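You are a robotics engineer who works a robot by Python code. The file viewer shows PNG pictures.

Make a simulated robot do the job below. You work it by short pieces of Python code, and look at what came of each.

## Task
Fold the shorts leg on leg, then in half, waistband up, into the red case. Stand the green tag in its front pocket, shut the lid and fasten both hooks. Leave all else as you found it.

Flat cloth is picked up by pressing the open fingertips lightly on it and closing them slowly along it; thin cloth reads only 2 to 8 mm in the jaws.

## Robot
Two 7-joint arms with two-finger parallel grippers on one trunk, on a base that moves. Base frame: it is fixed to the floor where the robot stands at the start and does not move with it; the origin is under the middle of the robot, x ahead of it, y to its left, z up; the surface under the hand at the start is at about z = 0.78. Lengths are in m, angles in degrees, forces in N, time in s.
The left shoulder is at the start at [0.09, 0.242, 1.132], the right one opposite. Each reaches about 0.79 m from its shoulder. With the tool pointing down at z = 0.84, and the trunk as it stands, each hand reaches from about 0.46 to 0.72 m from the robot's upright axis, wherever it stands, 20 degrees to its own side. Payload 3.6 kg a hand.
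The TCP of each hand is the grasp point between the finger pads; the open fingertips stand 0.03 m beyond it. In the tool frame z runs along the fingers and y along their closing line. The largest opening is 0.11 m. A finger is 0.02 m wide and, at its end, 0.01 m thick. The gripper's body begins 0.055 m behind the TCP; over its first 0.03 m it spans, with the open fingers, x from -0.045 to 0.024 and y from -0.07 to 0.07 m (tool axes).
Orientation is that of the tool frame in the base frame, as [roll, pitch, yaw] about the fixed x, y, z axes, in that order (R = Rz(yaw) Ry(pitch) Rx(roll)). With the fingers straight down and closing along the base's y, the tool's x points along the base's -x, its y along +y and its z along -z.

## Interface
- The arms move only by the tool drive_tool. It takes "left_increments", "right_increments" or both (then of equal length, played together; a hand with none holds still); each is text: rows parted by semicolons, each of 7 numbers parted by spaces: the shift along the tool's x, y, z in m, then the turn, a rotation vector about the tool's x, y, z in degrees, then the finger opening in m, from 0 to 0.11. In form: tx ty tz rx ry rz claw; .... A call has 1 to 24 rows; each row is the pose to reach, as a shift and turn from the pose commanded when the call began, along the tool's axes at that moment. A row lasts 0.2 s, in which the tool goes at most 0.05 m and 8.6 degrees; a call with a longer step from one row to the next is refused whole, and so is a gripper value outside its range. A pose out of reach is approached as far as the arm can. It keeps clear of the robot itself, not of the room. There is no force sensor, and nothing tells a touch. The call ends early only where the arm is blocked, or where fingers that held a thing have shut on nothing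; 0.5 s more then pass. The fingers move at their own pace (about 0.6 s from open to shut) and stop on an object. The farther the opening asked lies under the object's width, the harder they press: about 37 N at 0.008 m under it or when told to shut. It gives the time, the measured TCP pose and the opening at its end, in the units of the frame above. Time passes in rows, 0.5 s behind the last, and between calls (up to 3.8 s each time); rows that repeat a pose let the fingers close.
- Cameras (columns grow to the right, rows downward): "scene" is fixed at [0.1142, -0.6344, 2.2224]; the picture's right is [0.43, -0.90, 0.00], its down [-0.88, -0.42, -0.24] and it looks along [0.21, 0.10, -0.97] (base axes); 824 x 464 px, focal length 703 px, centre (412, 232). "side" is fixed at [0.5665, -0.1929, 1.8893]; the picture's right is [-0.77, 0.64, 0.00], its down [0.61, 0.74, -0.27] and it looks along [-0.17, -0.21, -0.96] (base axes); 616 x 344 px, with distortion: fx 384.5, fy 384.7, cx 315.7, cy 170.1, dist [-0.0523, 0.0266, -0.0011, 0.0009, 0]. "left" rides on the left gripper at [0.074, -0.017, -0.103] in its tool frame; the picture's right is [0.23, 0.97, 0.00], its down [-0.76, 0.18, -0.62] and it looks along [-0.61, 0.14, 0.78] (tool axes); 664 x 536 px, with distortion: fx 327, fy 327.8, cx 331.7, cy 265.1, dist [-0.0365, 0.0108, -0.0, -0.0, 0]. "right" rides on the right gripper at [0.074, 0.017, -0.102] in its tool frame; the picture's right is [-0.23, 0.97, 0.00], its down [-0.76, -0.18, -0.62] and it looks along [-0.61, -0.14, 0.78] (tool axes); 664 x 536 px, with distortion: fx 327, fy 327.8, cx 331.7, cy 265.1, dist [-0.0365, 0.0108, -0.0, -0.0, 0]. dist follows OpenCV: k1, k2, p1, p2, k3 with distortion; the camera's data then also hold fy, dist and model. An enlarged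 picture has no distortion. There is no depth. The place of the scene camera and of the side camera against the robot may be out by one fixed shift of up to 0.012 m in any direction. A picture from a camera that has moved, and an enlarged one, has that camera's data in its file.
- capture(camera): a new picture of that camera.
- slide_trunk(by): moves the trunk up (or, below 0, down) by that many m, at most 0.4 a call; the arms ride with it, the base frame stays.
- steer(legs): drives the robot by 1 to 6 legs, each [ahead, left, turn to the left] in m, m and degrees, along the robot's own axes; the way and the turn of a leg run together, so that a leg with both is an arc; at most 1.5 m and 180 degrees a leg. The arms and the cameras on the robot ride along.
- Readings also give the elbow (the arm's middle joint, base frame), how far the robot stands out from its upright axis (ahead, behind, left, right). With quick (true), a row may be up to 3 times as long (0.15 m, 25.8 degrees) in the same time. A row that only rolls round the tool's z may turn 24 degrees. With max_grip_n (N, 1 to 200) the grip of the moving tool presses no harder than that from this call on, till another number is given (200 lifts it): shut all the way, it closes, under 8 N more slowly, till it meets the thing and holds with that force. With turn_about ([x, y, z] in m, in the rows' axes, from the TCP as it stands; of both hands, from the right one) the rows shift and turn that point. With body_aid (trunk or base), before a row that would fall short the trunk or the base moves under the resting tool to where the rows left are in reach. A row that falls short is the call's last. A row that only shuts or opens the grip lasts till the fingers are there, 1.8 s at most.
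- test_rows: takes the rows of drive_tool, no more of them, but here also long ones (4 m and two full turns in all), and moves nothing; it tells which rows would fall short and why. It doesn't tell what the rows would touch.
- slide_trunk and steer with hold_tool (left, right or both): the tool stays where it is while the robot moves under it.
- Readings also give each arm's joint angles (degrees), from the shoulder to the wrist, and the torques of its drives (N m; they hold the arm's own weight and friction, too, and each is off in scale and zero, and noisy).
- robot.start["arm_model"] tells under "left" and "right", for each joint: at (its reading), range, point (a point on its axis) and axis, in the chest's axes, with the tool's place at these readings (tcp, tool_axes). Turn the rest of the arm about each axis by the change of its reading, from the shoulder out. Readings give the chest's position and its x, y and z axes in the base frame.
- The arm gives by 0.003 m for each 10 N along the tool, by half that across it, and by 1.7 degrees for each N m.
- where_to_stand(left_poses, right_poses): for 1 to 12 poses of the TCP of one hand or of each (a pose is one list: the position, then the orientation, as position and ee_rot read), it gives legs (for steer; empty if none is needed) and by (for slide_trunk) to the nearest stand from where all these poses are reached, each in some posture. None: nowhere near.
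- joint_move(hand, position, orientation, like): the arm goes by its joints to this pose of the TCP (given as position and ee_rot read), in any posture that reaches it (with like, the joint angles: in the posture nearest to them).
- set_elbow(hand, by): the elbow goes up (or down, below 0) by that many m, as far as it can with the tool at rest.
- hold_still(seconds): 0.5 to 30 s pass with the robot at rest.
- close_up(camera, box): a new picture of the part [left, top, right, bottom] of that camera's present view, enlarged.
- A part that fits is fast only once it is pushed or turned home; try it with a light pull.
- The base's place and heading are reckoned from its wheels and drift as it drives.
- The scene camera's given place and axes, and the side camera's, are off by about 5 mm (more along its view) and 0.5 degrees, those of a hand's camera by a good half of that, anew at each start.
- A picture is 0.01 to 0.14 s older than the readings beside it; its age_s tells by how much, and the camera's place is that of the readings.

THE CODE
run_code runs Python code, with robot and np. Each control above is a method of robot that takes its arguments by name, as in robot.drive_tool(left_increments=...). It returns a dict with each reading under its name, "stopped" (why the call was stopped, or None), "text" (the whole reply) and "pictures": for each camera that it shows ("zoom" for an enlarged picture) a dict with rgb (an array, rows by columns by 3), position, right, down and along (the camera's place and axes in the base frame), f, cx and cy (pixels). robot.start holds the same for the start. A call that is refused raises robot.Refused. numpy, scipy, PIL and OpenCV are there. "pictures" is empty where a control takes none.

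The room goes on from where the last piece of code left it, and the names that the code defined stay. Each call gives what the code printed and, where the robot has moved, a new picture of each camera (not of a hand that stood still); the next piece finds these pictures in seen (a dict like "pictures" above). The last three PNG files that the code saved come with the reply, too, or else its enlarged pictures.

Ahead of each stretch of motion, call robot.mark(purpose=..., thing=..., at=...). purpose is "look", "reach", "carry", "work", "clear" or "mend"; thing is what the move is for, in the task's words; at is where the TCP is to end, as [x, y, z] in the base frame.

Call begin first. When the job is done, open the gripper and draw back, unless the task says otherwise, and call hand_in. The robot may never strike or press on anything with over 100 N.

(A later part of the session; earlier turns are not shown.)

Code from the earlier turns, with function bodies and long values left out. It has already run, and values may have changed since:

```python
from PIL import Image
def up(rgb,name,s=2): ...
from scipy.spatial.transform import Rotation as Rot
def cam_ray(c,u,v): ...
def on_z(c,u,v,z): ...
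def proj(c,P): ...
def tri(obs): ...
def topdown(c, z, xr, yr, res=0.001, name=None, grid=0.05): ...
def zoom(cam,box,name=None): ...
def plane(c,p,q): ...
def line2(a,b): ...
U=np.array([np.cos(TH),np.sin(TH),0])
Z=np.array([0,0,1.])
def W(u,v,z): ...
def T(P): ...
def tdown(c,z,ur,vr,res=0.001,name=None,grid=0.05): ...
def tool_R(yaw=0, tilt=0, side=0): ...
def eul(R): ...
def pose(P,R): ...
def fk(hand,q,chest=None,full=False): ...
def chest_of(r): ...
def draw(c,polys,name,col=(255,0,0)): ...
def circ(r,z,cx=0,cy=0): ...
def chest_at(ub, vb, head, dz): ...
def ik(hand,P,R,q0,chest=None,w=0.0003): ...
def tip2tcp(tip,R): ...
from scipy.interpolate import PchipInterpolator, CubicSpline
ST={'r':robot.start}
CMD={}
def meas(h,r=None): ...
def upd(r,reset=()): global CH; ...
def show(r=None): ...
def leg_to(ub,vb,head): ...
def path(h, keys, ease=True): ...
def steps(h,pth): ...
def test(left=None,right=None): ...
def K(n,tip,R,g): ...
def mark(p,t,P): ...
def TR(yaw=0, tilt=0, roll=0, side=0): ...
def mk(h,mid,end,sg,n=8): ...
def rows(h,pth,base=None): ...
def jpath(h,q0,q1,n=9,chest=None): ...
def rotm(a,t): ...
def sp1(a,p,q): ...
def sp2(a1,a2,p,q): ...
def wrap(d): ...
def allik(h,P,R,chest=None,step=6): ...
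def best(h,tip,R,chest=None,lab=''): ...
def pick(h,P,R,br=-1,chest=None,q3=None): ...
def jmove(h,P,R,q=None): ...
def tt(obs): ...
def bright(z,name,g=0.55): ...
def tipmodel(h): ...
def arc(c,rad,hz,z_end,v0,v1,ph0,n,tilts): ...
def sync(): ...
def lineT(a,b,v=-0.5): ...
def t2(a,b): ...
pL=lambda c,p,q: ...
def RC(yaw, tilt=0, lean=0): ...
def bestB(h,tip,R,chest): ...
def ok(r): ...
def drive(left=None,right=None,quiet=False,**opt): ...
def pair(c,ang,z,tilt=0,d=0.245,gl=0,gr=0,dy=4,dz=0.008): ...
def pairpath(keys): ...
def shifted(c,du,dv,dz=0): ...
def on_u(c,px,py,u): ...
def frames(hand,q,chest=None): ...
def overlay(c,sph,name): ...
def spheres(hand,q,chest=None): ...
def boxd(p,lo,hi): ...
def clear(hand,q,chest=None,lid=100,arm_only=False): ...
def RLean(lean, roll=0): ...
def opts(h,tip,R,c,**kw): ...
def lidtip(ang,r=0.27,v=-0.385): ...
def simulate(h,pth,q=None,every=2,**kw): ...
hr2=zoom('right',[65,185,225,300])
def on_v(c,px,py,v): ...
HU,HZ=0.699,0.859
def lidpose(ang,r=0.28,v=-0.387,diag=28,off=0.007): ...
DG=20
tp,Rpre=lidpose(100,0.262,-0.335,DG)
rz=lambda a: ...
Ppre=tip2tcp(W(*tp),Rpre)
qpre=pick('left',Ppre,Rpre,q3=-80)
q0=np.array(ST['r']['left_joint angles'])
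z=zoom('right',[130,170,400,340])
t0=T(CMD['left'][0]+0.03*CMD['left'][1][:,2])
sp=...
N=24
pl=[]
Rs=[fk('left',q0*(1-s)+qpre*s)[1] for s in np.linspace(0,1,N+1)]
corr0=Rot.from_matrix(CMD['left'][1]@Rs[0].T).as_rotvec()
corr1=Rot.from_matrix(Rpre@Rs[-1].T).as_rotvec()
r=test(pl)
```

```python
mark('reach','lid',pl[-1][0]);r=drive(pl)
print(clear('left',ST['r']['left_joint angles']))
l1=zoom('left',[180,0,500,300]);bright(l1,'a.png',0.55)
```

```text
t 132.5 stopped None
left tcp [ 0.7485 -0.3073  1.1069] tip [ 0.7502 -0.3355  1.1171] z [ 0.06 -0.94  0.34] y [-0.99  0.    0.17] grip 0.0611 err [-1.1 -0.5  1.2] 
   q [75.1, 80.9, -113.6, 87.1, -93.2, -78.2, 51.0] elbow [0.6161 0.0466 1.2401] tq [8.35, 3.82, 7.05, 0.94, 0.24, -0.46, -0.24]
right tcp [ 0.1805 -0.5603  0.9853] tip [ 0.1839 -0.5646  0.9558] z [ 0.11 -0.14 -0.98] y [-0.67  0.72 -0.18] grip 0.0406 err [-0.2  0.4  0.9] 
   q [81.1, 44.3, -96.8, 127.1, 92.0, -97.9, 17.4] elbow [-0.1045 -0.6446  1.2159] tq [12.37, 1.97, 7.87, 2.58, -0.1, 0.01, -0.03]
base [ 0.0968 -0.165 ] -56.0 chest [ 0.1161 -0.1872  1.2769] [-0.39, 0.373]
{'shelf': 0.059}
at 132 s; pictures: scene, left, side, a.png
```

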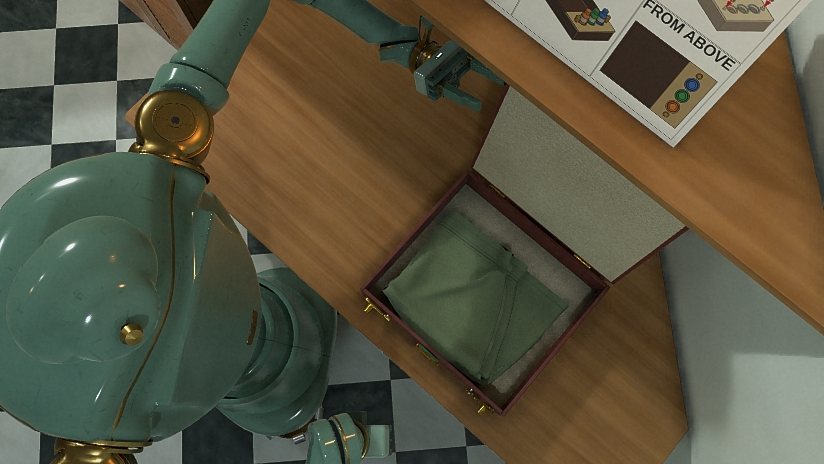

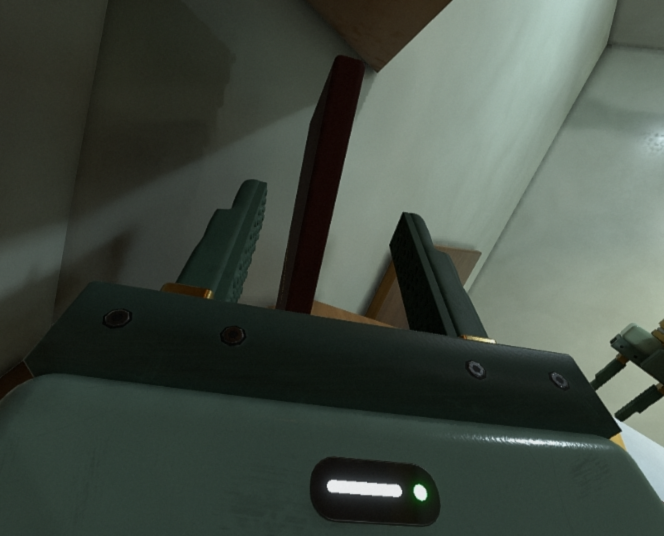

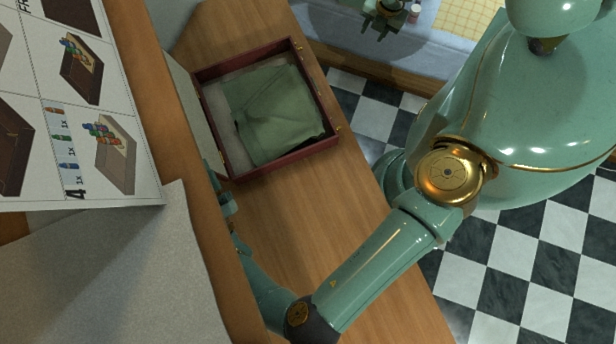

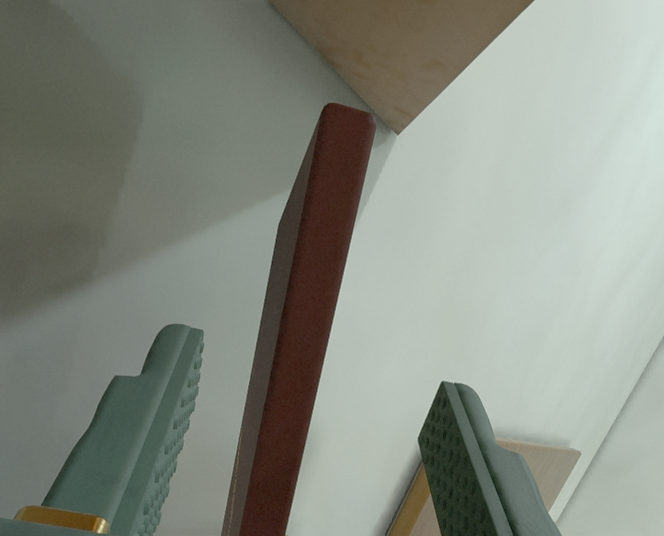

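```python
for p in[(324,103),(376,113),(241,532),(287,532),(279,225)]:
    vv=-0.364 if p!=(279,225) else -0.726
    x=on_v(l1,*p,vv);w=np.array([x[0]-HU,x[2]-HZ]);a=np.radians(100)
    print(x,'r',w@np.array([-np.cos(a),np.sin(a)]),'off',w@np.array([np.sin(a),np.cos(a)]))
```

```text
[ 0.7733 -0.364   1.1838] r 0.3328127545637436 off 0.016740880454208986
[ 0.7593 -0.364   1.1873] r 0.3338204431626216 off 0.0023567243747896287
[ 0.7511 -0.364   1.0569] r 0.20389080885878932 off 0.016926356229801612
[ 0.7365 -0.364   1.0622] r 0.20665756915606748 off 0.001632880055857446
[ 0.7788 -0.726   1.1801] r 0.3301122649296814 off 0.02282504549579327
at 132 s; pictures: none, as the robot has not moved
```

```python
def LP(ang,r=0.28,v=-0.384,g=0.021):
    tip,R=lidpose(ang,r,v,DG,0.0095);return (tip2tcp(W(*tip),R),R,g)
a=LP(100)
pa=path('left',[(3,a[0],a[1],0.04),(2,a[0],a[1],0.021)])
ss=np.linspace(0,1,24)[1:];ss=0.5*ss+0.5*(ss*ss*(3-2*ss))
parc=[LP(100-95.5*s) for s in ss]
r=test(pa+parc[:19]);r2=test([pa[-1]]+parc);q=simulate('left',pa+parc,every=4,lid=0)
```

```text
left 24 (np.float64(0.0259), np.float64(5.19))
every row is in reach
left 24 (np.float64(0.0523), np.float64(5.19))
every row is in reach
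4 [ 0.757 -0.384  1.133] [  78   76 -112   85  -93  -71   48] 0.0 {'shelf': 0.057}
8 [ 0.716 -0.384  1.139] [  79   78 -112   93  -95  -70   35] 0.0 {'shelf': 0.055}
12 [ 0.635 -0.384  1.132] [  78   81 -114  106  -97  -67   10] 0.0 {'shelf': 0.056}
16 [ 0.546 -0.384  1.093] [  73   77 -117  115  -98  -66  -22] 0.0 {}
20 [ 0.473 -0.384  1.025] [  63   69 -118  114  -98  -66  -53] 0.0 {}
24 [ 0.433 -0.384  0.948] [  56   60 -120  106  -96  -66  -75] 0.0 {'lid': 0.049, 'case': 0.055}
28 [ 0.421 -0.384  0.89 ] [  51   53 -120   98  -95  -67  -87] 0.0 {'lid': 0.043, 'case': 0.048, 'table': 0.034}
at 132 s; pictures: scene, side
```

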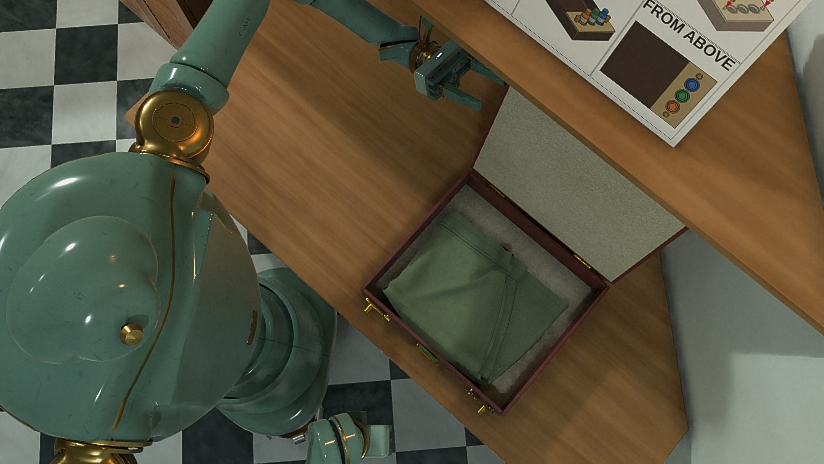

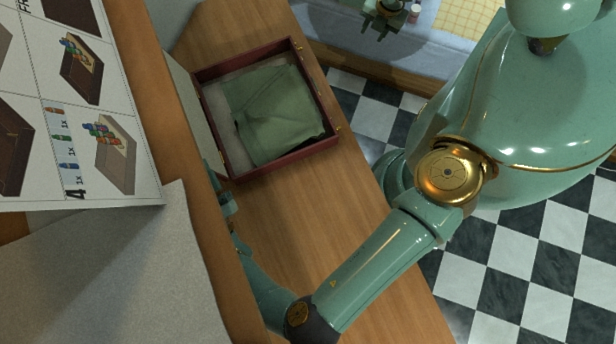

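```python
zf=zoom('scene',[360,170,620,420]);im=tdown(zf,0.815,(0.35,0.73),(-0.75,-0.33),0.0005,None,0.05);Image.fromarray((255*(im/255.)**0.6).astype(np.uint8)).save('a.png')
z=zoom('side',[185,35,350,190]);bright(z,'b.png',0.6)
```

```text
at 132 s; pictures: a.png, b.png
```

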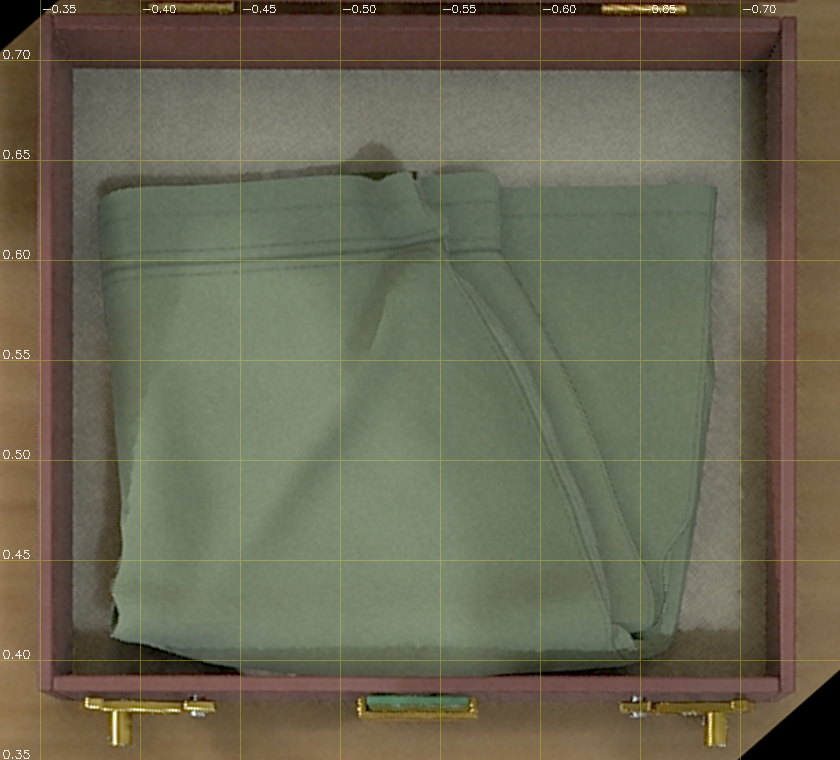

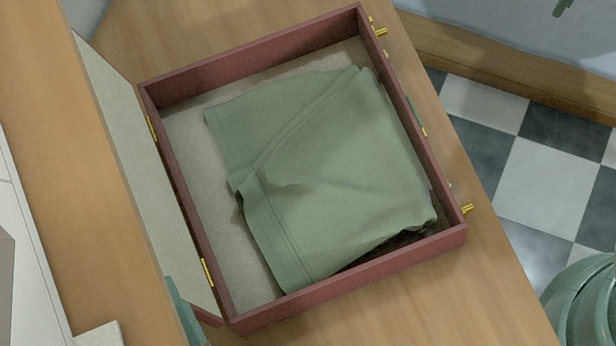

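```python
mark('reach','lid',pa[-1][0]);r=drive(pa,quiet=True)
if not r['bad']:
    mark('work','lid',parc[-1][0]);r=drive(parc)
l2=zoom('left',[180,60,500,330]);bright(l2,'a.png',0.55)
zf=zoom('scene',[340,150,640,430]);bright(zf,'b.png',0.6)
```

```text
t 139.7 stopped None
left tcp [ 0.43   -0.356   0.8893] tip [ 0.4198 -0.3842  0.8902] z [-0.34 -0.94  0.03] y [-0.08 -0.   -1.  ] grip 0.0226 err [-0.9 -0.2 -0.3] 
   q [54.2, 52.4, -123.9, 98.0, -92.2, -69.4, -87.4] elbow [ 0.6031 -0.0612  1.126 ] tq [8.71, 2.87, 4.01, 4.97, -0.21, -0.9, -0.2]
right tcp [ 0.1808 -0.56    0.9853] tip [ 0.1841 -0.5642  0.9558] z [ 0.11 -0.14 -0.98] y [-0.66  0.73 -0.18] grip 0.0406 err [-0.   0.7  0.9] 
   q [81.5, 44.3, -96.8, 127.4, 92.4, -98.1, 17.7] elbow [-0.1042 -0.6458  1.215 ] tq [12.23, 1.99, 7.81, 2.38, -0.14, 0.0, -0.03]
base [ 0.0968 -0.165 ] -56.0 chest [ 0.1162 -0.1874  1.2753] [-0.39, 0.373]
at 140 s; pictures: scene, left, side, a.png, b.png
```

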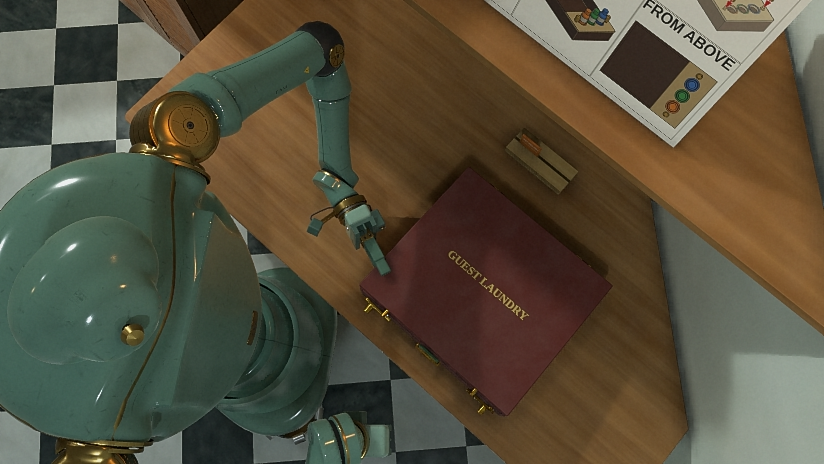

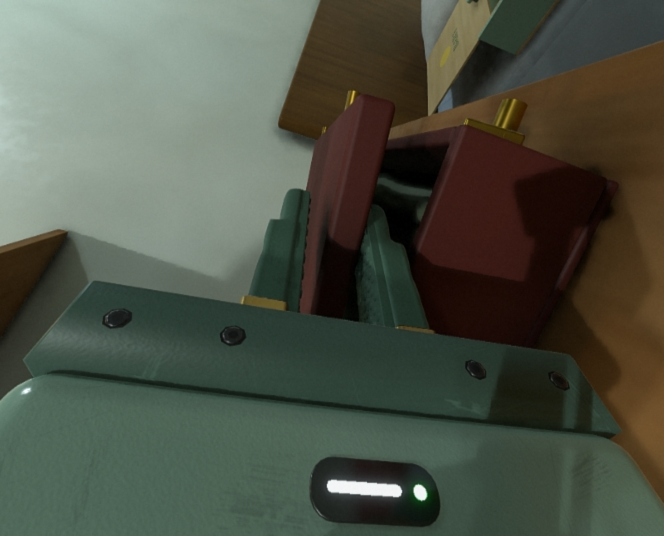

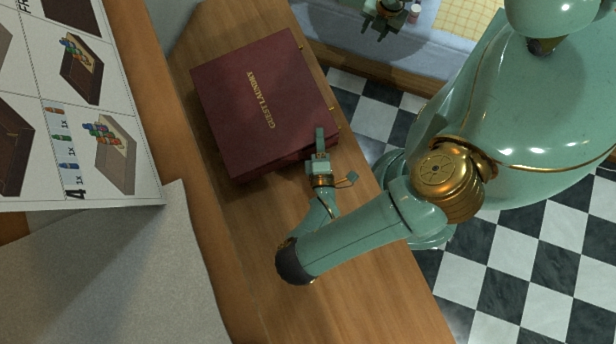

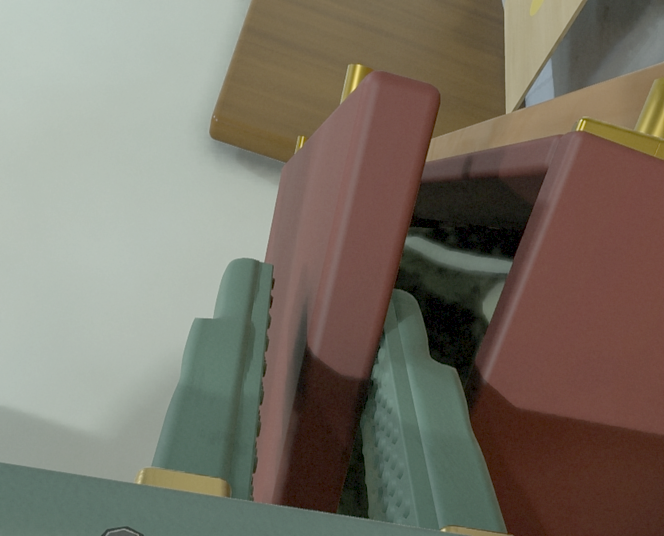

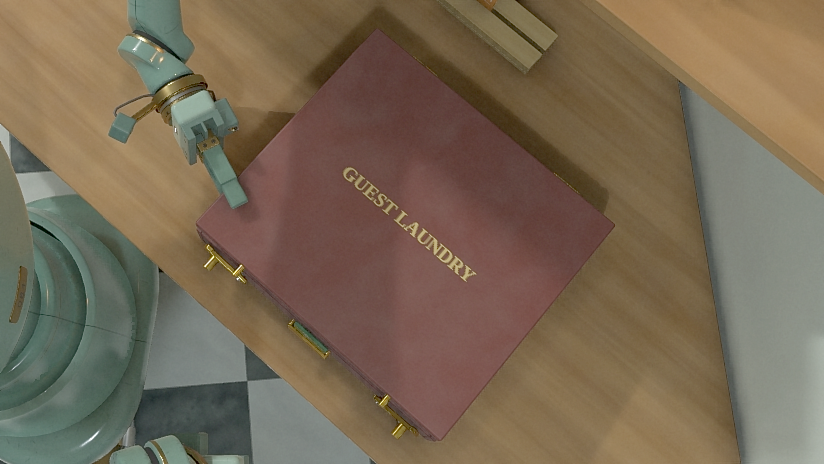

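```python
P,R,g=CMD['left'];zt=R[:,2].copy();zt[2]=0
pl=path('left',[(3,P-0.010*zt-0.0075*Z,R,0.021),(3,P-0.032*zt-0.0085*Z,R,0.021),(3,P-0.07*zt+0.015*Z,R,0.021)])
r=test(pl)
if ok(r): mark('clear','lid',pl[-1][0]);r=drive(pl)
l3=zoom('left',[230,40,560,330]);bright(l3,'a.png',0.55)
h3=zoom('right',[105,160,265,290]);bright(h3,'b.png',0.55)
zf=zoom('scene',[350,280,520,430]);bright(zf,'c.png',0.6)
```

```text
left 9 (np.float64(0.0185), np.float64(0.0))
every row is in reach
t 142.5 stopped None
left tcp [ 0.4548 -0.2898  0.905 ] tip [ 0.4445 -0.318   0.9058] z [-0.34 -0.94  0.03] y [-0.08 -0.   -1.  ] grip 0.0198 err [0.1 0.3 0.4] 
   q [51.7, 63.6, -123.9, 101.9, -100.9, -72.7, -81.8] elbow [ 0.609  -0.0054  1.1539] tq [5.5, 5.08, 3.5, 3.68, -0.2, -0.83, -0.16]
right tcp [ 0.1807 -0.56    0.9852] tip [ 0.184  -0.5642  0.9557] z [ 0.11 -0.14 -0.98] y [-0.67  0.72 -0.18] grip 0.0406 err [-0.1  0.7  0.8] 
   q [81.3, 44.3, -96.8, 127.2, 92.2, -98.0, 17.6] elbow [-0.1031 -0.6452  1.2158] tq [12.33, 1.99, 7.84, 2.42, -0.12, 0.0, -0.03]
base [ 0.0968 -0.165 ] -56.0 chest [ 0.1159 -0.1872  1.2763] [-0.39, 0.373]
at 143 s; pictures: scene, left, side, a.png, b.png, c.png
```

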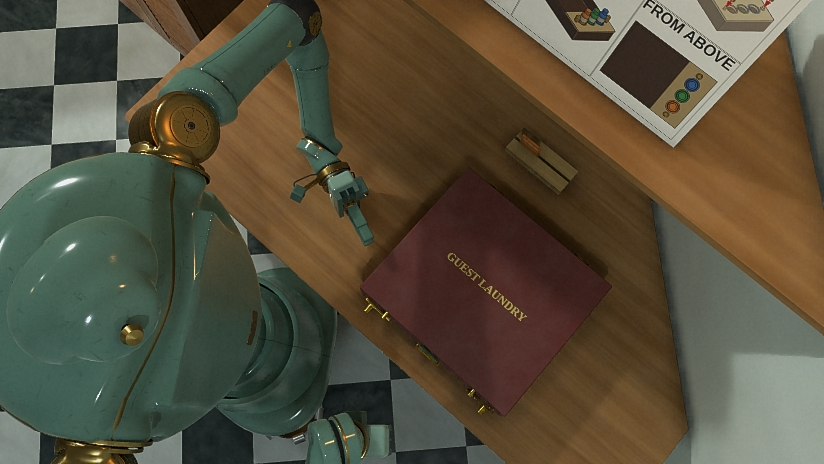

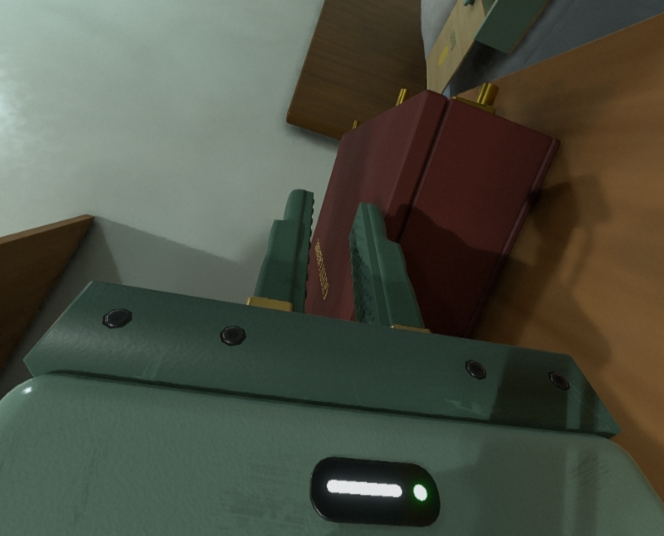

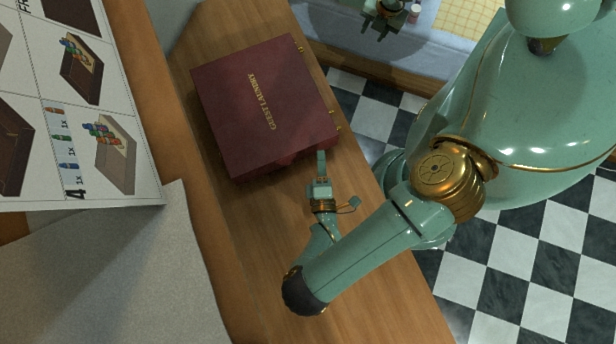

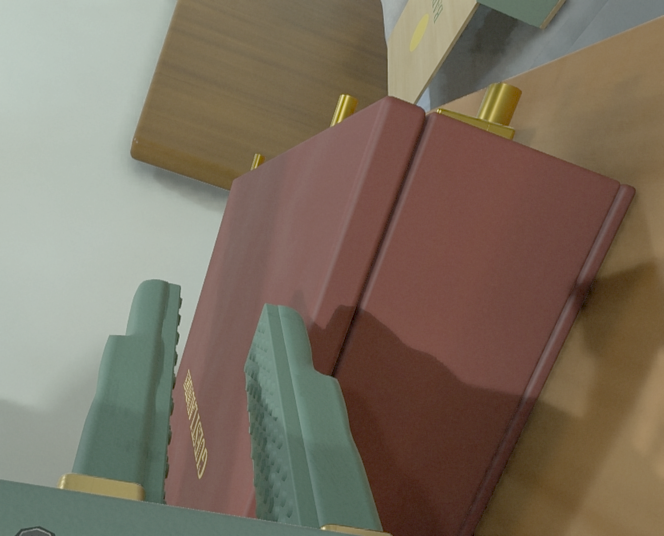

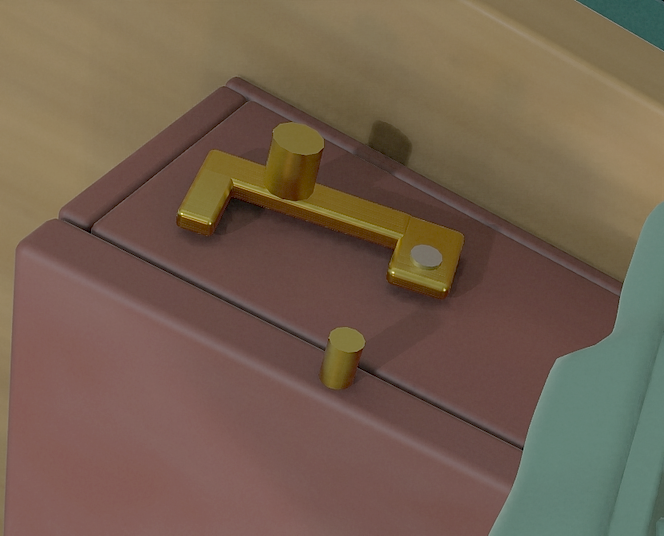

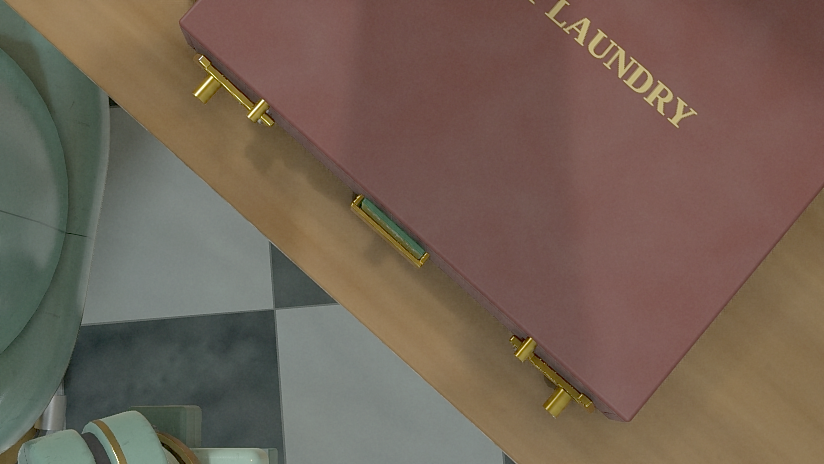

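```python
pv,e=tt([(hr2,474,324),(h3,427,257)]);kn,e2=tt([(hr2,321,198),(h3,298,139)]);print('pivot head',pv,e,'knob end',kn,e2)
cn,e=tt([(hr2,266,116),(h3,234,79)]);print('bottom corner',cn,e)
uw=pv[0]+0.0095
for n,p,du in[('pivot',(427,257),-0.0095),('knob',(298,139),-0.024),('knob l',(273,137),-0.024),('knob r',(323,141),-0.024),('peg',(346,341),-0.0155),('peg l',(328,340),-0.0155),('peg r',(364,342),-0.0155),('nose tip in',(214,222),-0.008),('nose tip out',(179,212),-0.008),('nose root in',(233,181),-0.008),('bar end',(212,150),-0.008),('seam',(300,345),0),('seam2',(520,449),0),('corner',(60,218),0)]:
    x=on_u(h3,*p,uw+du);print(n,x,((x-pv)*1000).round(1))
print('scene', [T(on_z(zf,*p,z_)) for p,z_ in[((200,97),0.822),((252,116),0.866),((551,412),0.822),((520,357),0.866),((266,103),0.866),((532,342),0.866)]])
```

```text
pivot head [ 0.3632 -0.6514  0.8108] [0.0003 0.0003] knob end [ 0.3483 -0.6906  0.8105] [0.0004 0.0004]
bottom corner [ 0.3744 -0.7266  0.7718] [0.0005 0.0005]
pivot [ 0.3632 -0.6517  0.8108] [ 0.  -0.3 -0.1]
knob [ 0.3487 -0.6912  0.8099] [-14.5 -39.8  -0.9]
knob l [ 0.3487 -0.6956  0.8138] [-14.5 -44.3   2.9]
knob r [ 0.3487 -0.6866  0.806 ] [-14.5 -35.2  -4.8]
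peg [ 0.3572 -0.6515  0.8561] [-6.  -0.1 45.2]
peg l [ 0.3572 -0.6547  0.8584] [-6.  -3.4 47.5]
peg r [ 0.3572 -0.6482  0.8537] [-6.   3.2 42.9]
nose tip in [ 0.3647 -0.6964  0.8342] [  1.5 -45.   23.4]
nose tip out [ 0.3647 -0.7038  0.8367] [  1.5 -52.5  25.9]
nose root in [ 0.3647 -0.701   0.8182] [  1.5 -49.7   7.4]
bar end [ 0.3647 -0.7106  0.8117] [  1.5 -59.2   0.9]
seam [ 0.3727 -0.6634  0.8503] [  9.5 -12.   39.4]
seam2 [ 0.3727 -0.6051  0.8478] [ 9.5 46.3 37. ]
corner [ 0.3727 -0.7246  0.8489] [  9.5 -73.2  38.1]
scene [array([ 0.3589, -0.3917,  0.822 ]), array([ 0.3692, -0.4299,  0.866 ]), array([ 0.3579, -0.6884,  0.822 ]), array([ 0.3679, -0.65  ,  0.866 ]), array([ 0.3811, -0.431 ,  0.866 ]), array([ 0.3796, -0.6497,  0.866 ])]
at 143 s; pictures: none, as the robot has not moved
```

```python
RK=0.0392
def hookpose(s,piv,uw,th,gap=0.0,phi=None,back=0.0,pitch=8,yaw0=0.0):
    # s=+1 left hook, -1 right hook; piv=(v,z); uw: front wall; gap: free distance between pushing face and knob
    phi=np.interp(th,[-1,80],[15,65]) if phi is None else phi
    t=np.radians(th);p=np.radians(phi)
    kn=np.array([piv[0]+s*RK*np.cos(t),piv[1]+RK*np.sin(t)]);n2=np.array([-s*np.sin(p),np.cos(p)])
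    c=kn-n2*(0.006+0.010+gap)
    z=U*np.cos(np.radians(pitch))-Z*np.sin(np.radians(pitch));z=rz(yaw0)@z
    x=W(0,*n2);x=x-z*(x@z);x/=np.linalg.norm(x)
    R=np.stack([x,np.cross(z,x),z],1)
    mid=W(uw-0.021-back,*c)          # axis point level with the knob's outer part
    tip=mid+0.007*z
    return T(tip),R
for C in[(-0.08,-0.44,-12),(-0.10,-0.42,-15)]:
    c=chest_at(*C,0.14);print(C)
    for h,s,piv in(('left',1,(-0.436,0.82)),('right',-1,(-0.655,0.812))):
        for th in(-1,80):
            print(' ',h,th);opts(h,*hookpose(s,piv,0.371,th),c,lid=0)
```

```text
(-0.08, -0.44, -12)
  left -1
     m33 [ -3  11 -45  86 -78 -69 -66] [ 0.01 -0.17  0.97] {'table': 0.035}
     m43 [ 12  20 -69  86 -51 -92 -56] [ 0.09 -0.14  0.97] {'table': 0.035}
     m45 [  28   23  -93   86  -25 -113  -41] [ 0.16 -0.15  0.99] {'table': 0.035}
  left 80
     m32 [  -5    9  -45   97  -75  -68 -128] [-0.   -0.18  0.97] {'table': 0.048}
     m43 [  12   20  -69   97  -48  -95 -116] [ 0.09 -0.14  0.97] {'table': 0.048}
     m44 [  31   23  -93   97  -20 -119  -97] [ 0.17 -0.15  0.99] {'table': 0.048}
  right -1
     m49 [  6  27 -45  85 -93 -40 -56] [-0.08 -0.81  0.98] {'table': 0.033}
     m57 [ 19  34 -69  85 -70 -58 -53] [-0.03 -0.86  1.  ] {'table': 0.033}
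     m54 [ 35  36 -93  85 -53 -74 -45] [ 0.03 -0.88  1.03] {'table': 0.033}
  right 80
     m46 [   4   28  -45   98  -77  -40 -125] [-0.09 -0.82  0.99] {'table': 0.044}
     m56 [  20   37  -69   98  -60  -60 -116] [-0.03 -0.87  1.01] {'table': 0.044}
     m54 [  37   39  -93   98  -45  -77 -105] [ 0.03 -0.89  1.04] {'table': 0.044}
(-0.1, -0.42, -15)
  left -1
     m33 [ -1  10 -45  84 -75 -71 -66] [ 0.02 -0.17  0.96] {'table': 0.035}
     m42 [ 14  19 -69  84 -47 -94 -55] [ 0.09 -0.14  0.97] {'table': 0.035}
     m44 [  30   22  -93   84  -21 -115  -39] [ 0.17 -0.15  0.99] {'table': 0.035}
  left 80
     m31 [  -2    9  -45   95  -71  -71 -128] [ 0.01 -0.17  0.96] {'table': 0.048}
     m42 [  15   19  -69   95  -43  -97 -114] [ 0.1  -0.14  0.97] {'table': 0.048}
     m42 [  33   22  -93   95  -15 -121  -94] [ 0.18 -0.15  0.99] {'table': 0.048}
  right -1
     m47 [ 11  25 -45  80 -97 -34 -54] [-0.09 -0.79  0.98] {'table': 0.033}
     m55 [ 24  32 -69  80 -74 -52 -52] [-0.04 -0.83  1.  ] {'table': 0.033}
     m54 [ 39  34 -93  80 -55 -68 -44] [ 0.01 -0.86  1.03] {'table': 0.033}
  right 80
     m45 [   9   27  -45   94  -78  -34 -126] [-0.1  -0.8   0.98] {'table': 0.044}
     m55 [  24   35  -69   94  -61  -54 -116] [-0.05 -0.85  1.01] {'table': 0.044}
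     m54 [  41   38  -93   94  -47  -70 -105] [ 0.01 -0.87  1.04] {'table': 0.044}
at 143 s; pictures: none, as the robot has not moved
```

```python
mark('reach','hooks',W(0.33,-0.39,0.81))
r=robot.steer(legs=[leg_to(-0.085,-0.43,-13)]);upd(r);sync();show()
```

```text
t 145.0 stopped None
left tcp [ 0.2769 -0.2609  0.9041] tip [ 0.2887 -0.2885  0.9049] z [ 0.39 -0.92  0.03] y [-0.05 -0.05 -1.  ] grip 0.0198 err [0. 0. 0.] 
   q [51.6, 63.6, -123.9, 101.8, -100.8, -72.8, -81.8] elbow [0.1953 0.0517 1.1541] tq [6.47, 4.38, 2.9, 4.0, -0.24, -0.83, -0.1]
right tcp [ 0.2607 -0.6453  0.9852] tip [ 0.266  -0.6461  0.9557] z [ 0.18 -0.03 -0.98] y [-0.98  0.08 -0.18] grip 0.0406 err [0. 0. 0.] 
   q [81.3, 44.3, -96.8, 127.2, 92.2, -98.0, 17.6] elbow [ 0.1101 -0.9025  1.216 ] tq [12.48, 1.83, 7.61, 2.52, -0.06, -0.07, 0.01]
base [-0.0686 -0.4092] -13.0 chest [-0.0408 -0.4163  1.2762] [-0.39, 0.373]
at 145 s; pictures: scene, right, left, side
```

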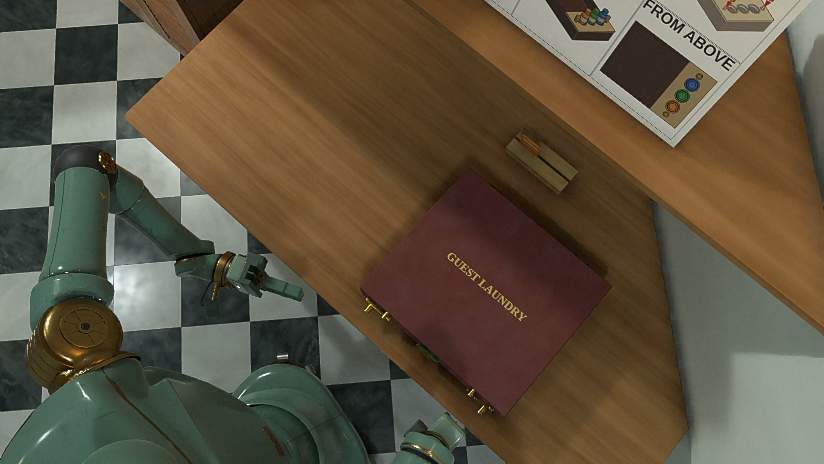

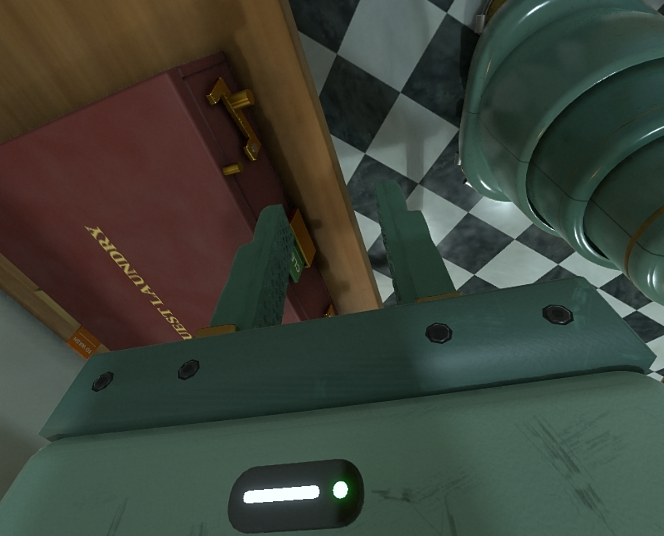

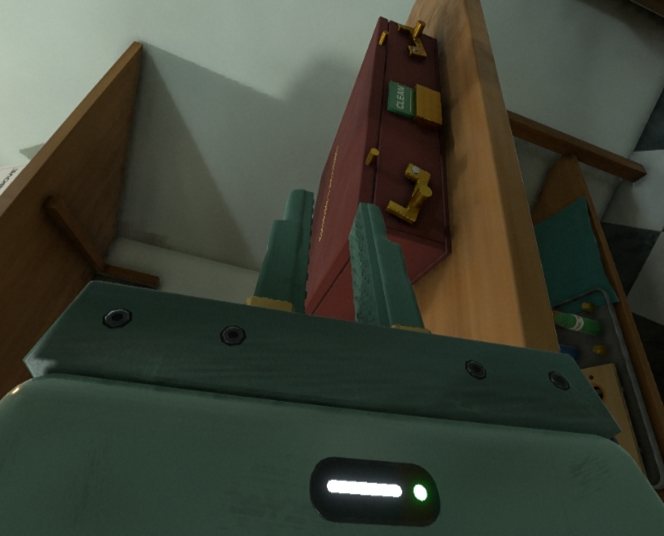

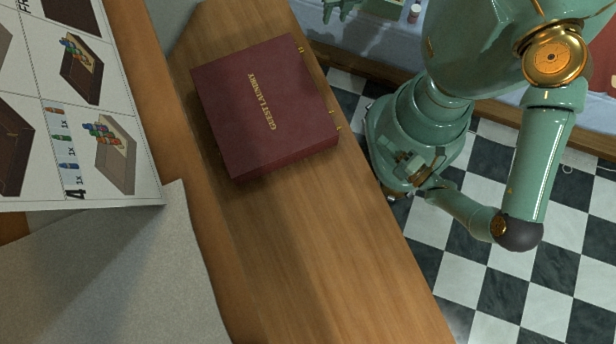

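```python
kl1=zoom('left',[350,135,460,235]);bright(kl1,'a.png',0.55)
kr1=zoom('right',[175,65,305,185]);bright(kr1,'b.png',0.55)
def jointlike(h,tips,Rend,g1,N=24,q3=-72):
    q0=np.array(ST['r'][h+'_joint angles']);Pend=tip2tcp(W(*tips[-1][1]),Rend);q1=pick(h,Pend,Rend,q3=q3)
    t0=T(CMD[h][0]+0.03*CMD[h][1][:,2]);sp=PchipInterpolator([0]+[t[0] for t in tips],np.array([t0]+[t[1] for t in tips]))
    Rs=[fk(h,q0*(1-s)+q1*s)[1] for s in np.linspace(0,1,N+1)]
    c0=Rot.from_matrix(CMD[h][1]@Rs[0].T).as_rotvec();c1=Rot.from_matrix(Rend@Rs[-1].T).as_rotvec();out=[]
    for i in range(1,N+1):
        s=i/N;R=Rot.from_rotvec(c0*(1-s)+c1*s).as_matrix()@Rs[i];out.append((tip2tcp(W(*sp(s)),R),R,g1))
    return out
tl,Rl=hookpose(1,(-0.436,0.82),0.371,-1,gap=0.002,back=0.04);tr,Rr_=hookpose(-1,(-0.655,0.812),0.371,-1,gap=0.002,back=0.04);print(tl,tr)
pl=jointlike('left',[(0.5,(0.29,-0.345,0.85)),(1,tl)],Rl,0.0,N=20);pr=jointlike('right',[(0.5,(0.285,-0.675,0.88)),(1,tr)],Rr_,0.0,N=20)
r=test(pl,pr);q=simulate('left',pl,every=4,lid=0);q=simulate('right',pr,every=4,lid=0)
```

```text
[ 0.3169 -0.3921  0.801 ] [ 0.3169 -0.6989  0.793 ]
left 20 (np.float64(0.0093), np.float64(6.02))
right 20 (np.float64(0.0109), np.float64(8.63))
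every row is in reach
4 [ 0.289 -0.312  0.882] [  40   54 -117   94  -90  -85  -73] 0.0 {}
8 [ 0.29  -0.334  0.86 ] [  29   44 -108   87  -80  -94  -63] 0.0 {}
12 [ 0.292 -0.355  0.84 ] [ 20  35 -98  83 -69 -99 -55] 0.0 {}
16 [ 0.302 -0.374  0.82 ] [  14   26  -88   81  -58 -100  -51] 0.0 {}
20 [ 0.317 -0.392  0.801] [  10   16  -77   81  -44 -101  -52] 0.0 {}
4 [ 0.272 -0.658  0.927] [  71   48 -102  134   56  -98   20] 0.0 {}
8 [ 0.28  -0.67   0.896] [  63   44 -113  130   26 -105   22] 0.0 {}
12 [ 0.29  -0.68   0.864] [  59   38 -124  116    8 -113   19] 0.0 {}
16 [ 0.302 -0.69   0.829] [  58   30 -136   99    0 -116   10] 0.0 {}
20 [ 0.317 -0.699  0.793] [  59   25 -147   84  -11 -109   -9] 0.0 {}
at 145 s; pictures: scene, side, a.png, b.png
```

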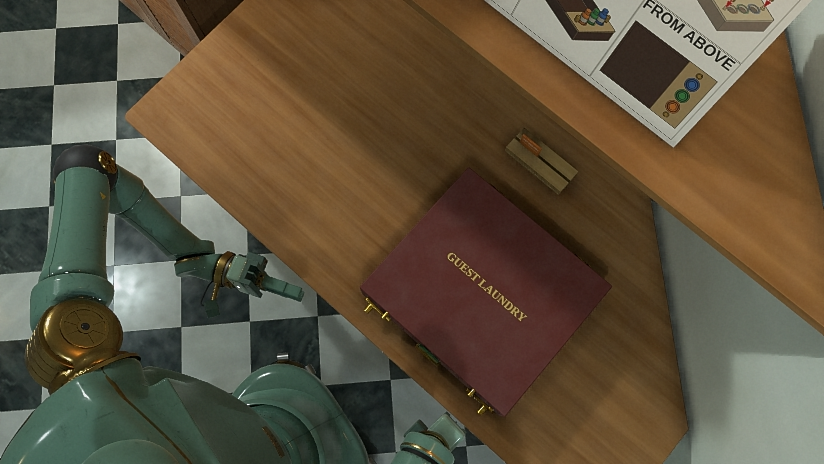

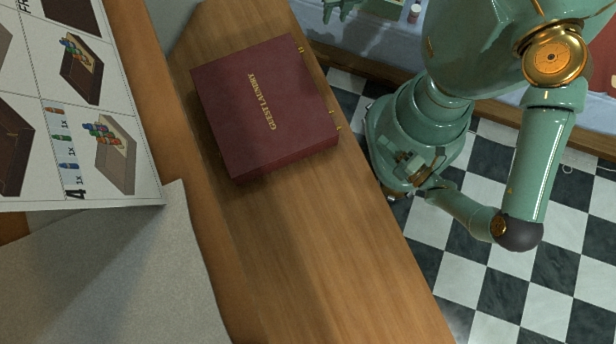

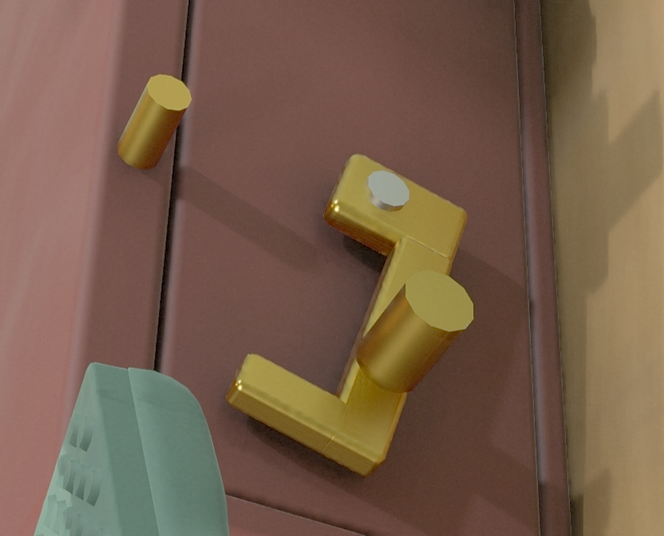

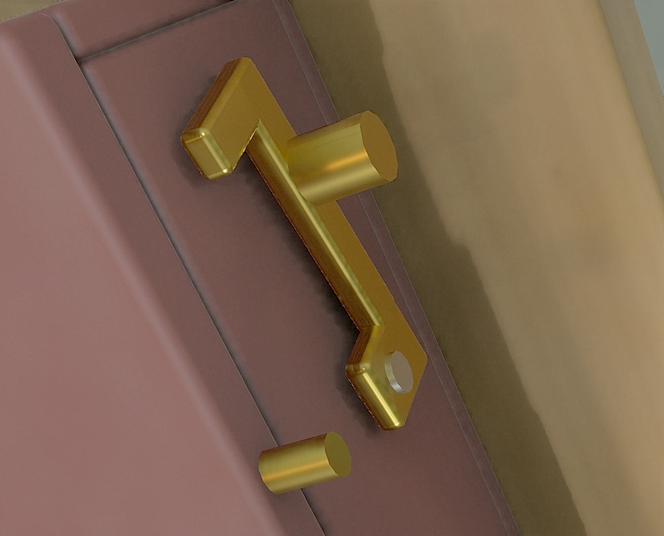

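```python
tl,Rl=hookpose(1,(-0.436,0.824),0.371,-1,gap=0.002,back=0.045);tr,Rr_=hookpose(-1,(-0.655,0.820),0.371,-1,gap=0.002,back=0.045)
pl=jointlike('left',[(0.5,(0.29,-0.345,0.85)),(1,tl)],Rl,0.0,N=22);pr=jointlike('right',[(0.5,(0.285,-0.675,0.88)),(1,tr)],Rr_,0.0,N=22)
def ramp(h,p): 
    g0=CMD[h][2];return [(P,R,(g0+(0.013-g0)*(i+1)/10) if i<10 else 0.0) for i,(P,R,g) in enumerate(p)]
pl=ramp('left',pl);pr=ramp('right',pr)
r=test(pl,pr)
if ok(r): mark('reach','hooks',pl[-1][0]);r=drive(pl,pr)
kl2=zoom('left',[230,60,450,250]);bright(kl2,'a.png',0.55)
kr2=zoom('right',[215,60,435,250]);bright(kr2,'b.png',0.55)
```

```text
left 22 (np.float64(0.0086), np.float64(5.46))
right 22 (np.float64(0.0091), np.float64(7.82))
every row is in reach
t 150.4 stopped None
left tcp [ 0.282  -0.3935  0.8098] tip [ 0.3117 -0.3936  0.8057] z [ 0.99 -0.   -0.14] y [-0.04 -0.96 -0.26] grip 0.0 err [-0.2 -1.4  0.7] 
   q [8.8, 15.9, -76.3, 82.9, -44.4, -100.9, -53.2] elbow [ 0.0744 -0.1358  0.9681] tq [3.93, -3.41, 2.02, 5.65, -0.73, -0.54, -0.27]
right tcp [ 0.2812 -0.6998  0.8052] tip [ 0.3109 -0.6998  0.8011] z [ 0.99  0.   -0.14] y [ 0.04 -0.97  0.26] grip 0.0 err [-1.  -1.   0.1] 
   q [51.5, 34.4, -130.5, 86.8, -28.2, -97.8, -22.8] elbow [ 0.0674 -0.8523  1.0761] tq [9.59, 3.3, 3.86, 3.12, -0.53, -0.51, -0.02]
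base [-0.0685 -0.4088] -13.100000000000001 chest [-0.0412 -0.4171  1.2759] [-0.39, 0.373]
at 150 s; pictures: scene, right, left, side, a.png, b.png
```

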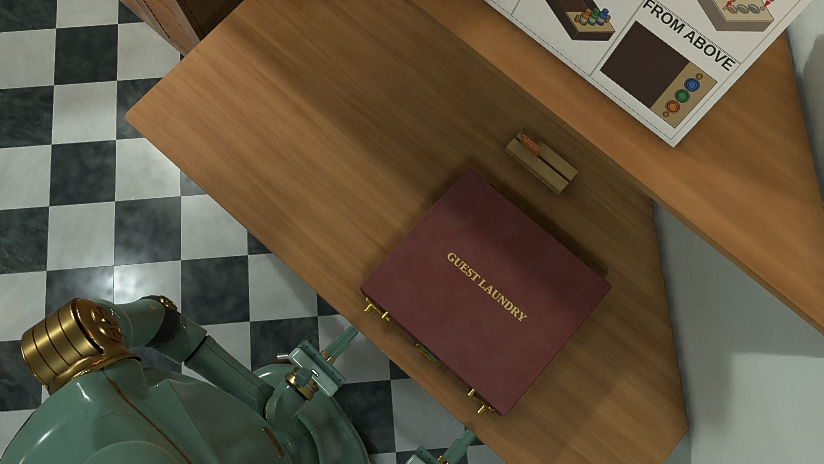

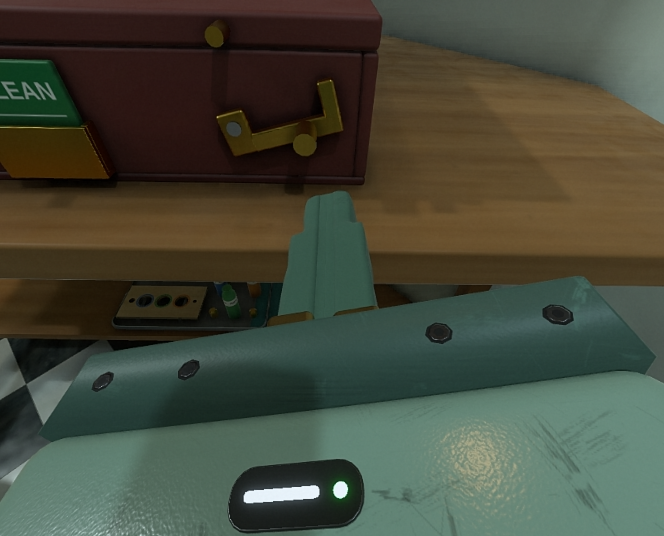

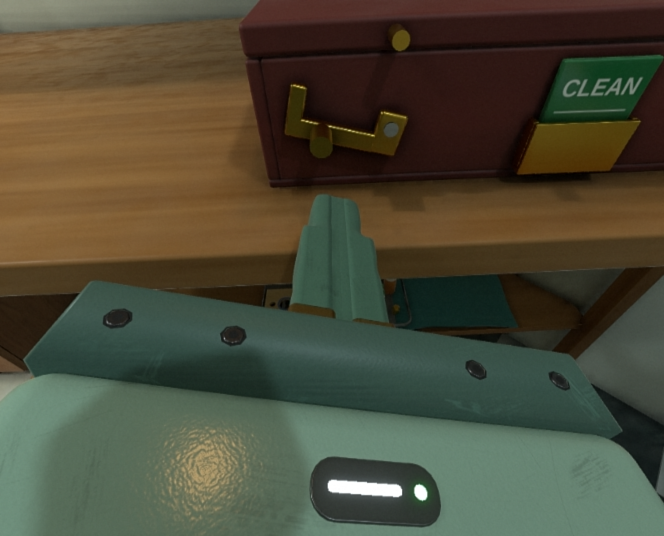

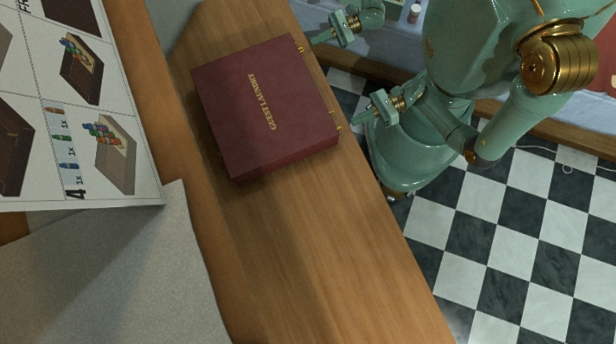

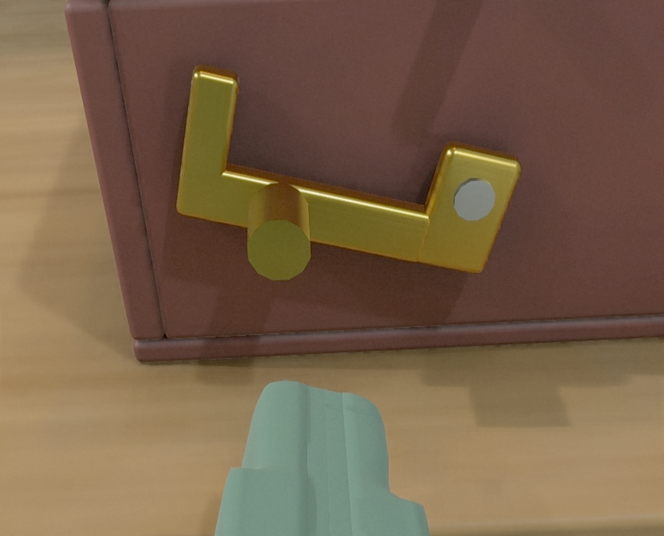

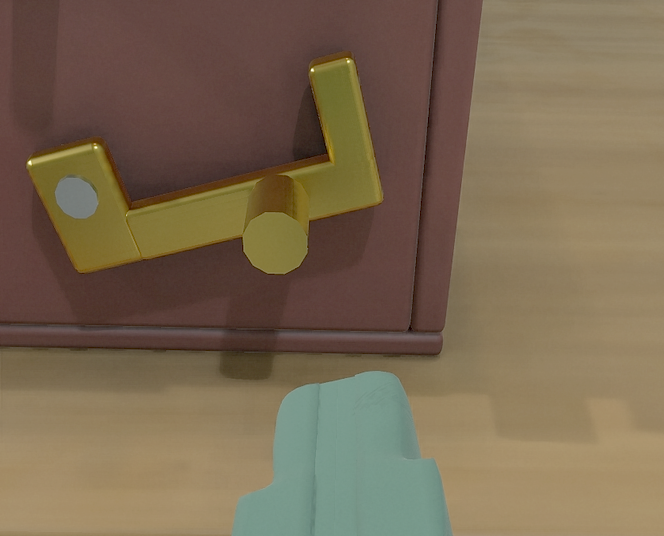

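```python
S20=dict(seen)
print('L pivot',tt([(kl1,389,187),(kl2,475,200)]),'knob',tt([(kl1,439,301),(kl2,279,250)]),'peg',tt([(kl1,169,92),(S20['left'],401,41)]))
print('R pivot',tt([(kr1,401,371),(kr2,76,197)]),'knob',tt([(kr1,379,146),(kr2,275,243)]),'peg',tt([(kr1,338,455),(S20['right'],214,37)]))
print('table: L case foot',T(on_z(kl2,135,362,0.78)),'R',T(on_z(kr2,442,355,0.775)))
za_=zoom('scene',[325,285,405,355]);zb_=zoom('scene',[440,380,520,450])
ims=[(255*(z['rgb']/255.)**0.6).astype(np.uint8) for z in(za_,zb_)];Image.fromarray(np.vstack(ims)).save('a.png')
```

```text
L pivot (array([ 0.3659, -0.4274,  0.8205]), array([0.0014, 0.0014])) knob (array([ 0.3514, -0.3893,  0.8192]), array([0.0014, 0.0014])) peg (array([ 0.3619, -0.4276,  0.8628]), array([0.0015, 0.0015]))
R pivot (array([ 0.3619, -0.648 ,  0.8167]), array([0.0021, 0.0021])) knob (array([ 0.3479, -0.6865,  0.8158]), array([0.0018, 0.0018])) peg (array([ 0.3575, -0.6477,  0.8593]), array([0.0019, 0.0019]))
table: L case foot [ 0.3744 -0.3528  0.78  ] R [ 0.3773 -0.7213  0.775 ]
at 150 s; pictures: a.png
```

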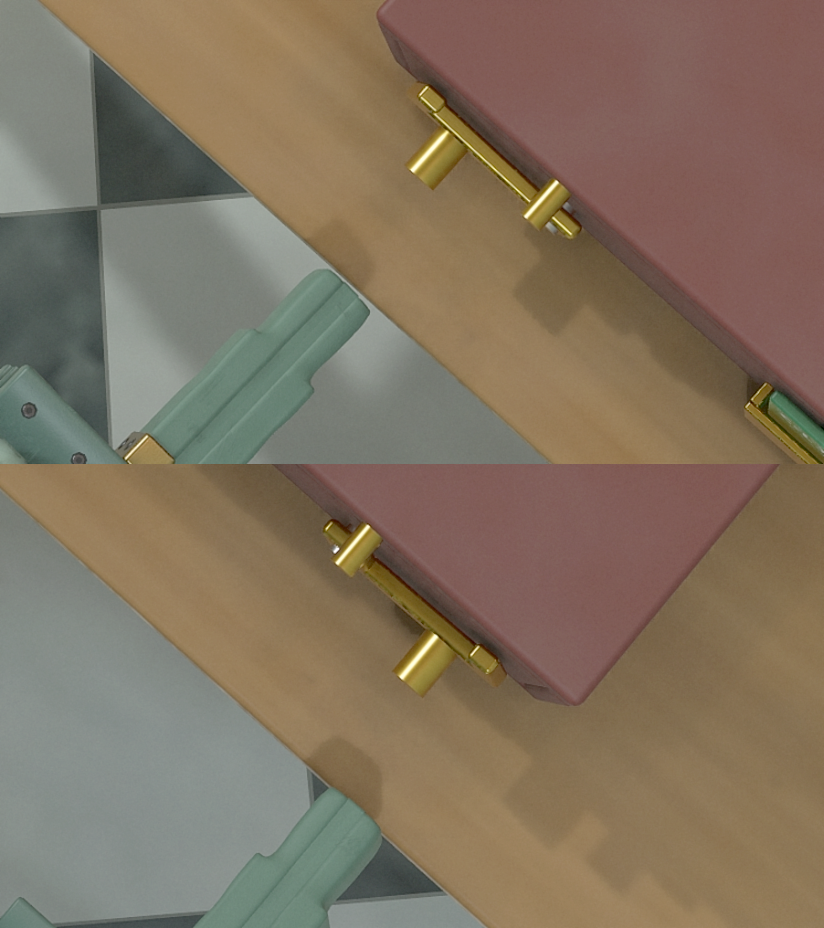

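```python
for h,z_,k,f in(('left',za_,(419,178),(352,288)),('right',zb_,(408,686-464),(362,806-464))):
    P,R=meas(h);top=T(P+0.03*R[:,2]+0.01*R[:,0])
    ks=T(on_z(z_,*k,0.82));fs=T(on_z(z_,*f,0.815));print(h,'knob',ks,'finger top edge',fs,'told top edge',top,'-> knob told',(top+ks-fs)[:2])
print('single view L',on_u(kl2,475,200,0.366),on_u(kl2,279,250,0.3515),on_u(S20['left'],401,41,0.36))
print('single view R',on_u(kr2,76,197,0.362),on_u(kr2,275,243,0.3475),on_u(S20['right'],214,37,0.356))
```

```text
left knob [ 0.3578 -0.3915  0.82  ] finger top edge [ 0.3202 -0.398   0.815 ] told top edge [ 0.313  -0.3963  0.8153] -> knob told [ 0.3506 -0.3898]
right knob [ 0.3569 -0.6881  0.82  ] finger top edge [ 0.3225 -0.7003  0.815 ] told top edge [ 0.3122 -0.6972  0.8107] -> knob told [ 0.3467 -0.685 ]
single view L [ 0.366  -0.4274  0.8189] [ 0.3515 -0.3892  0.8175] [ 0.36   -0.4272  0.8617]
single view R [ 0.362  -0.6458  0.8167] [ 0.3475 -0.6847  0.8161] [ 0.356  -0.6462  0.8597]
at 150 s; pictures: none, as the robot has not moved
```

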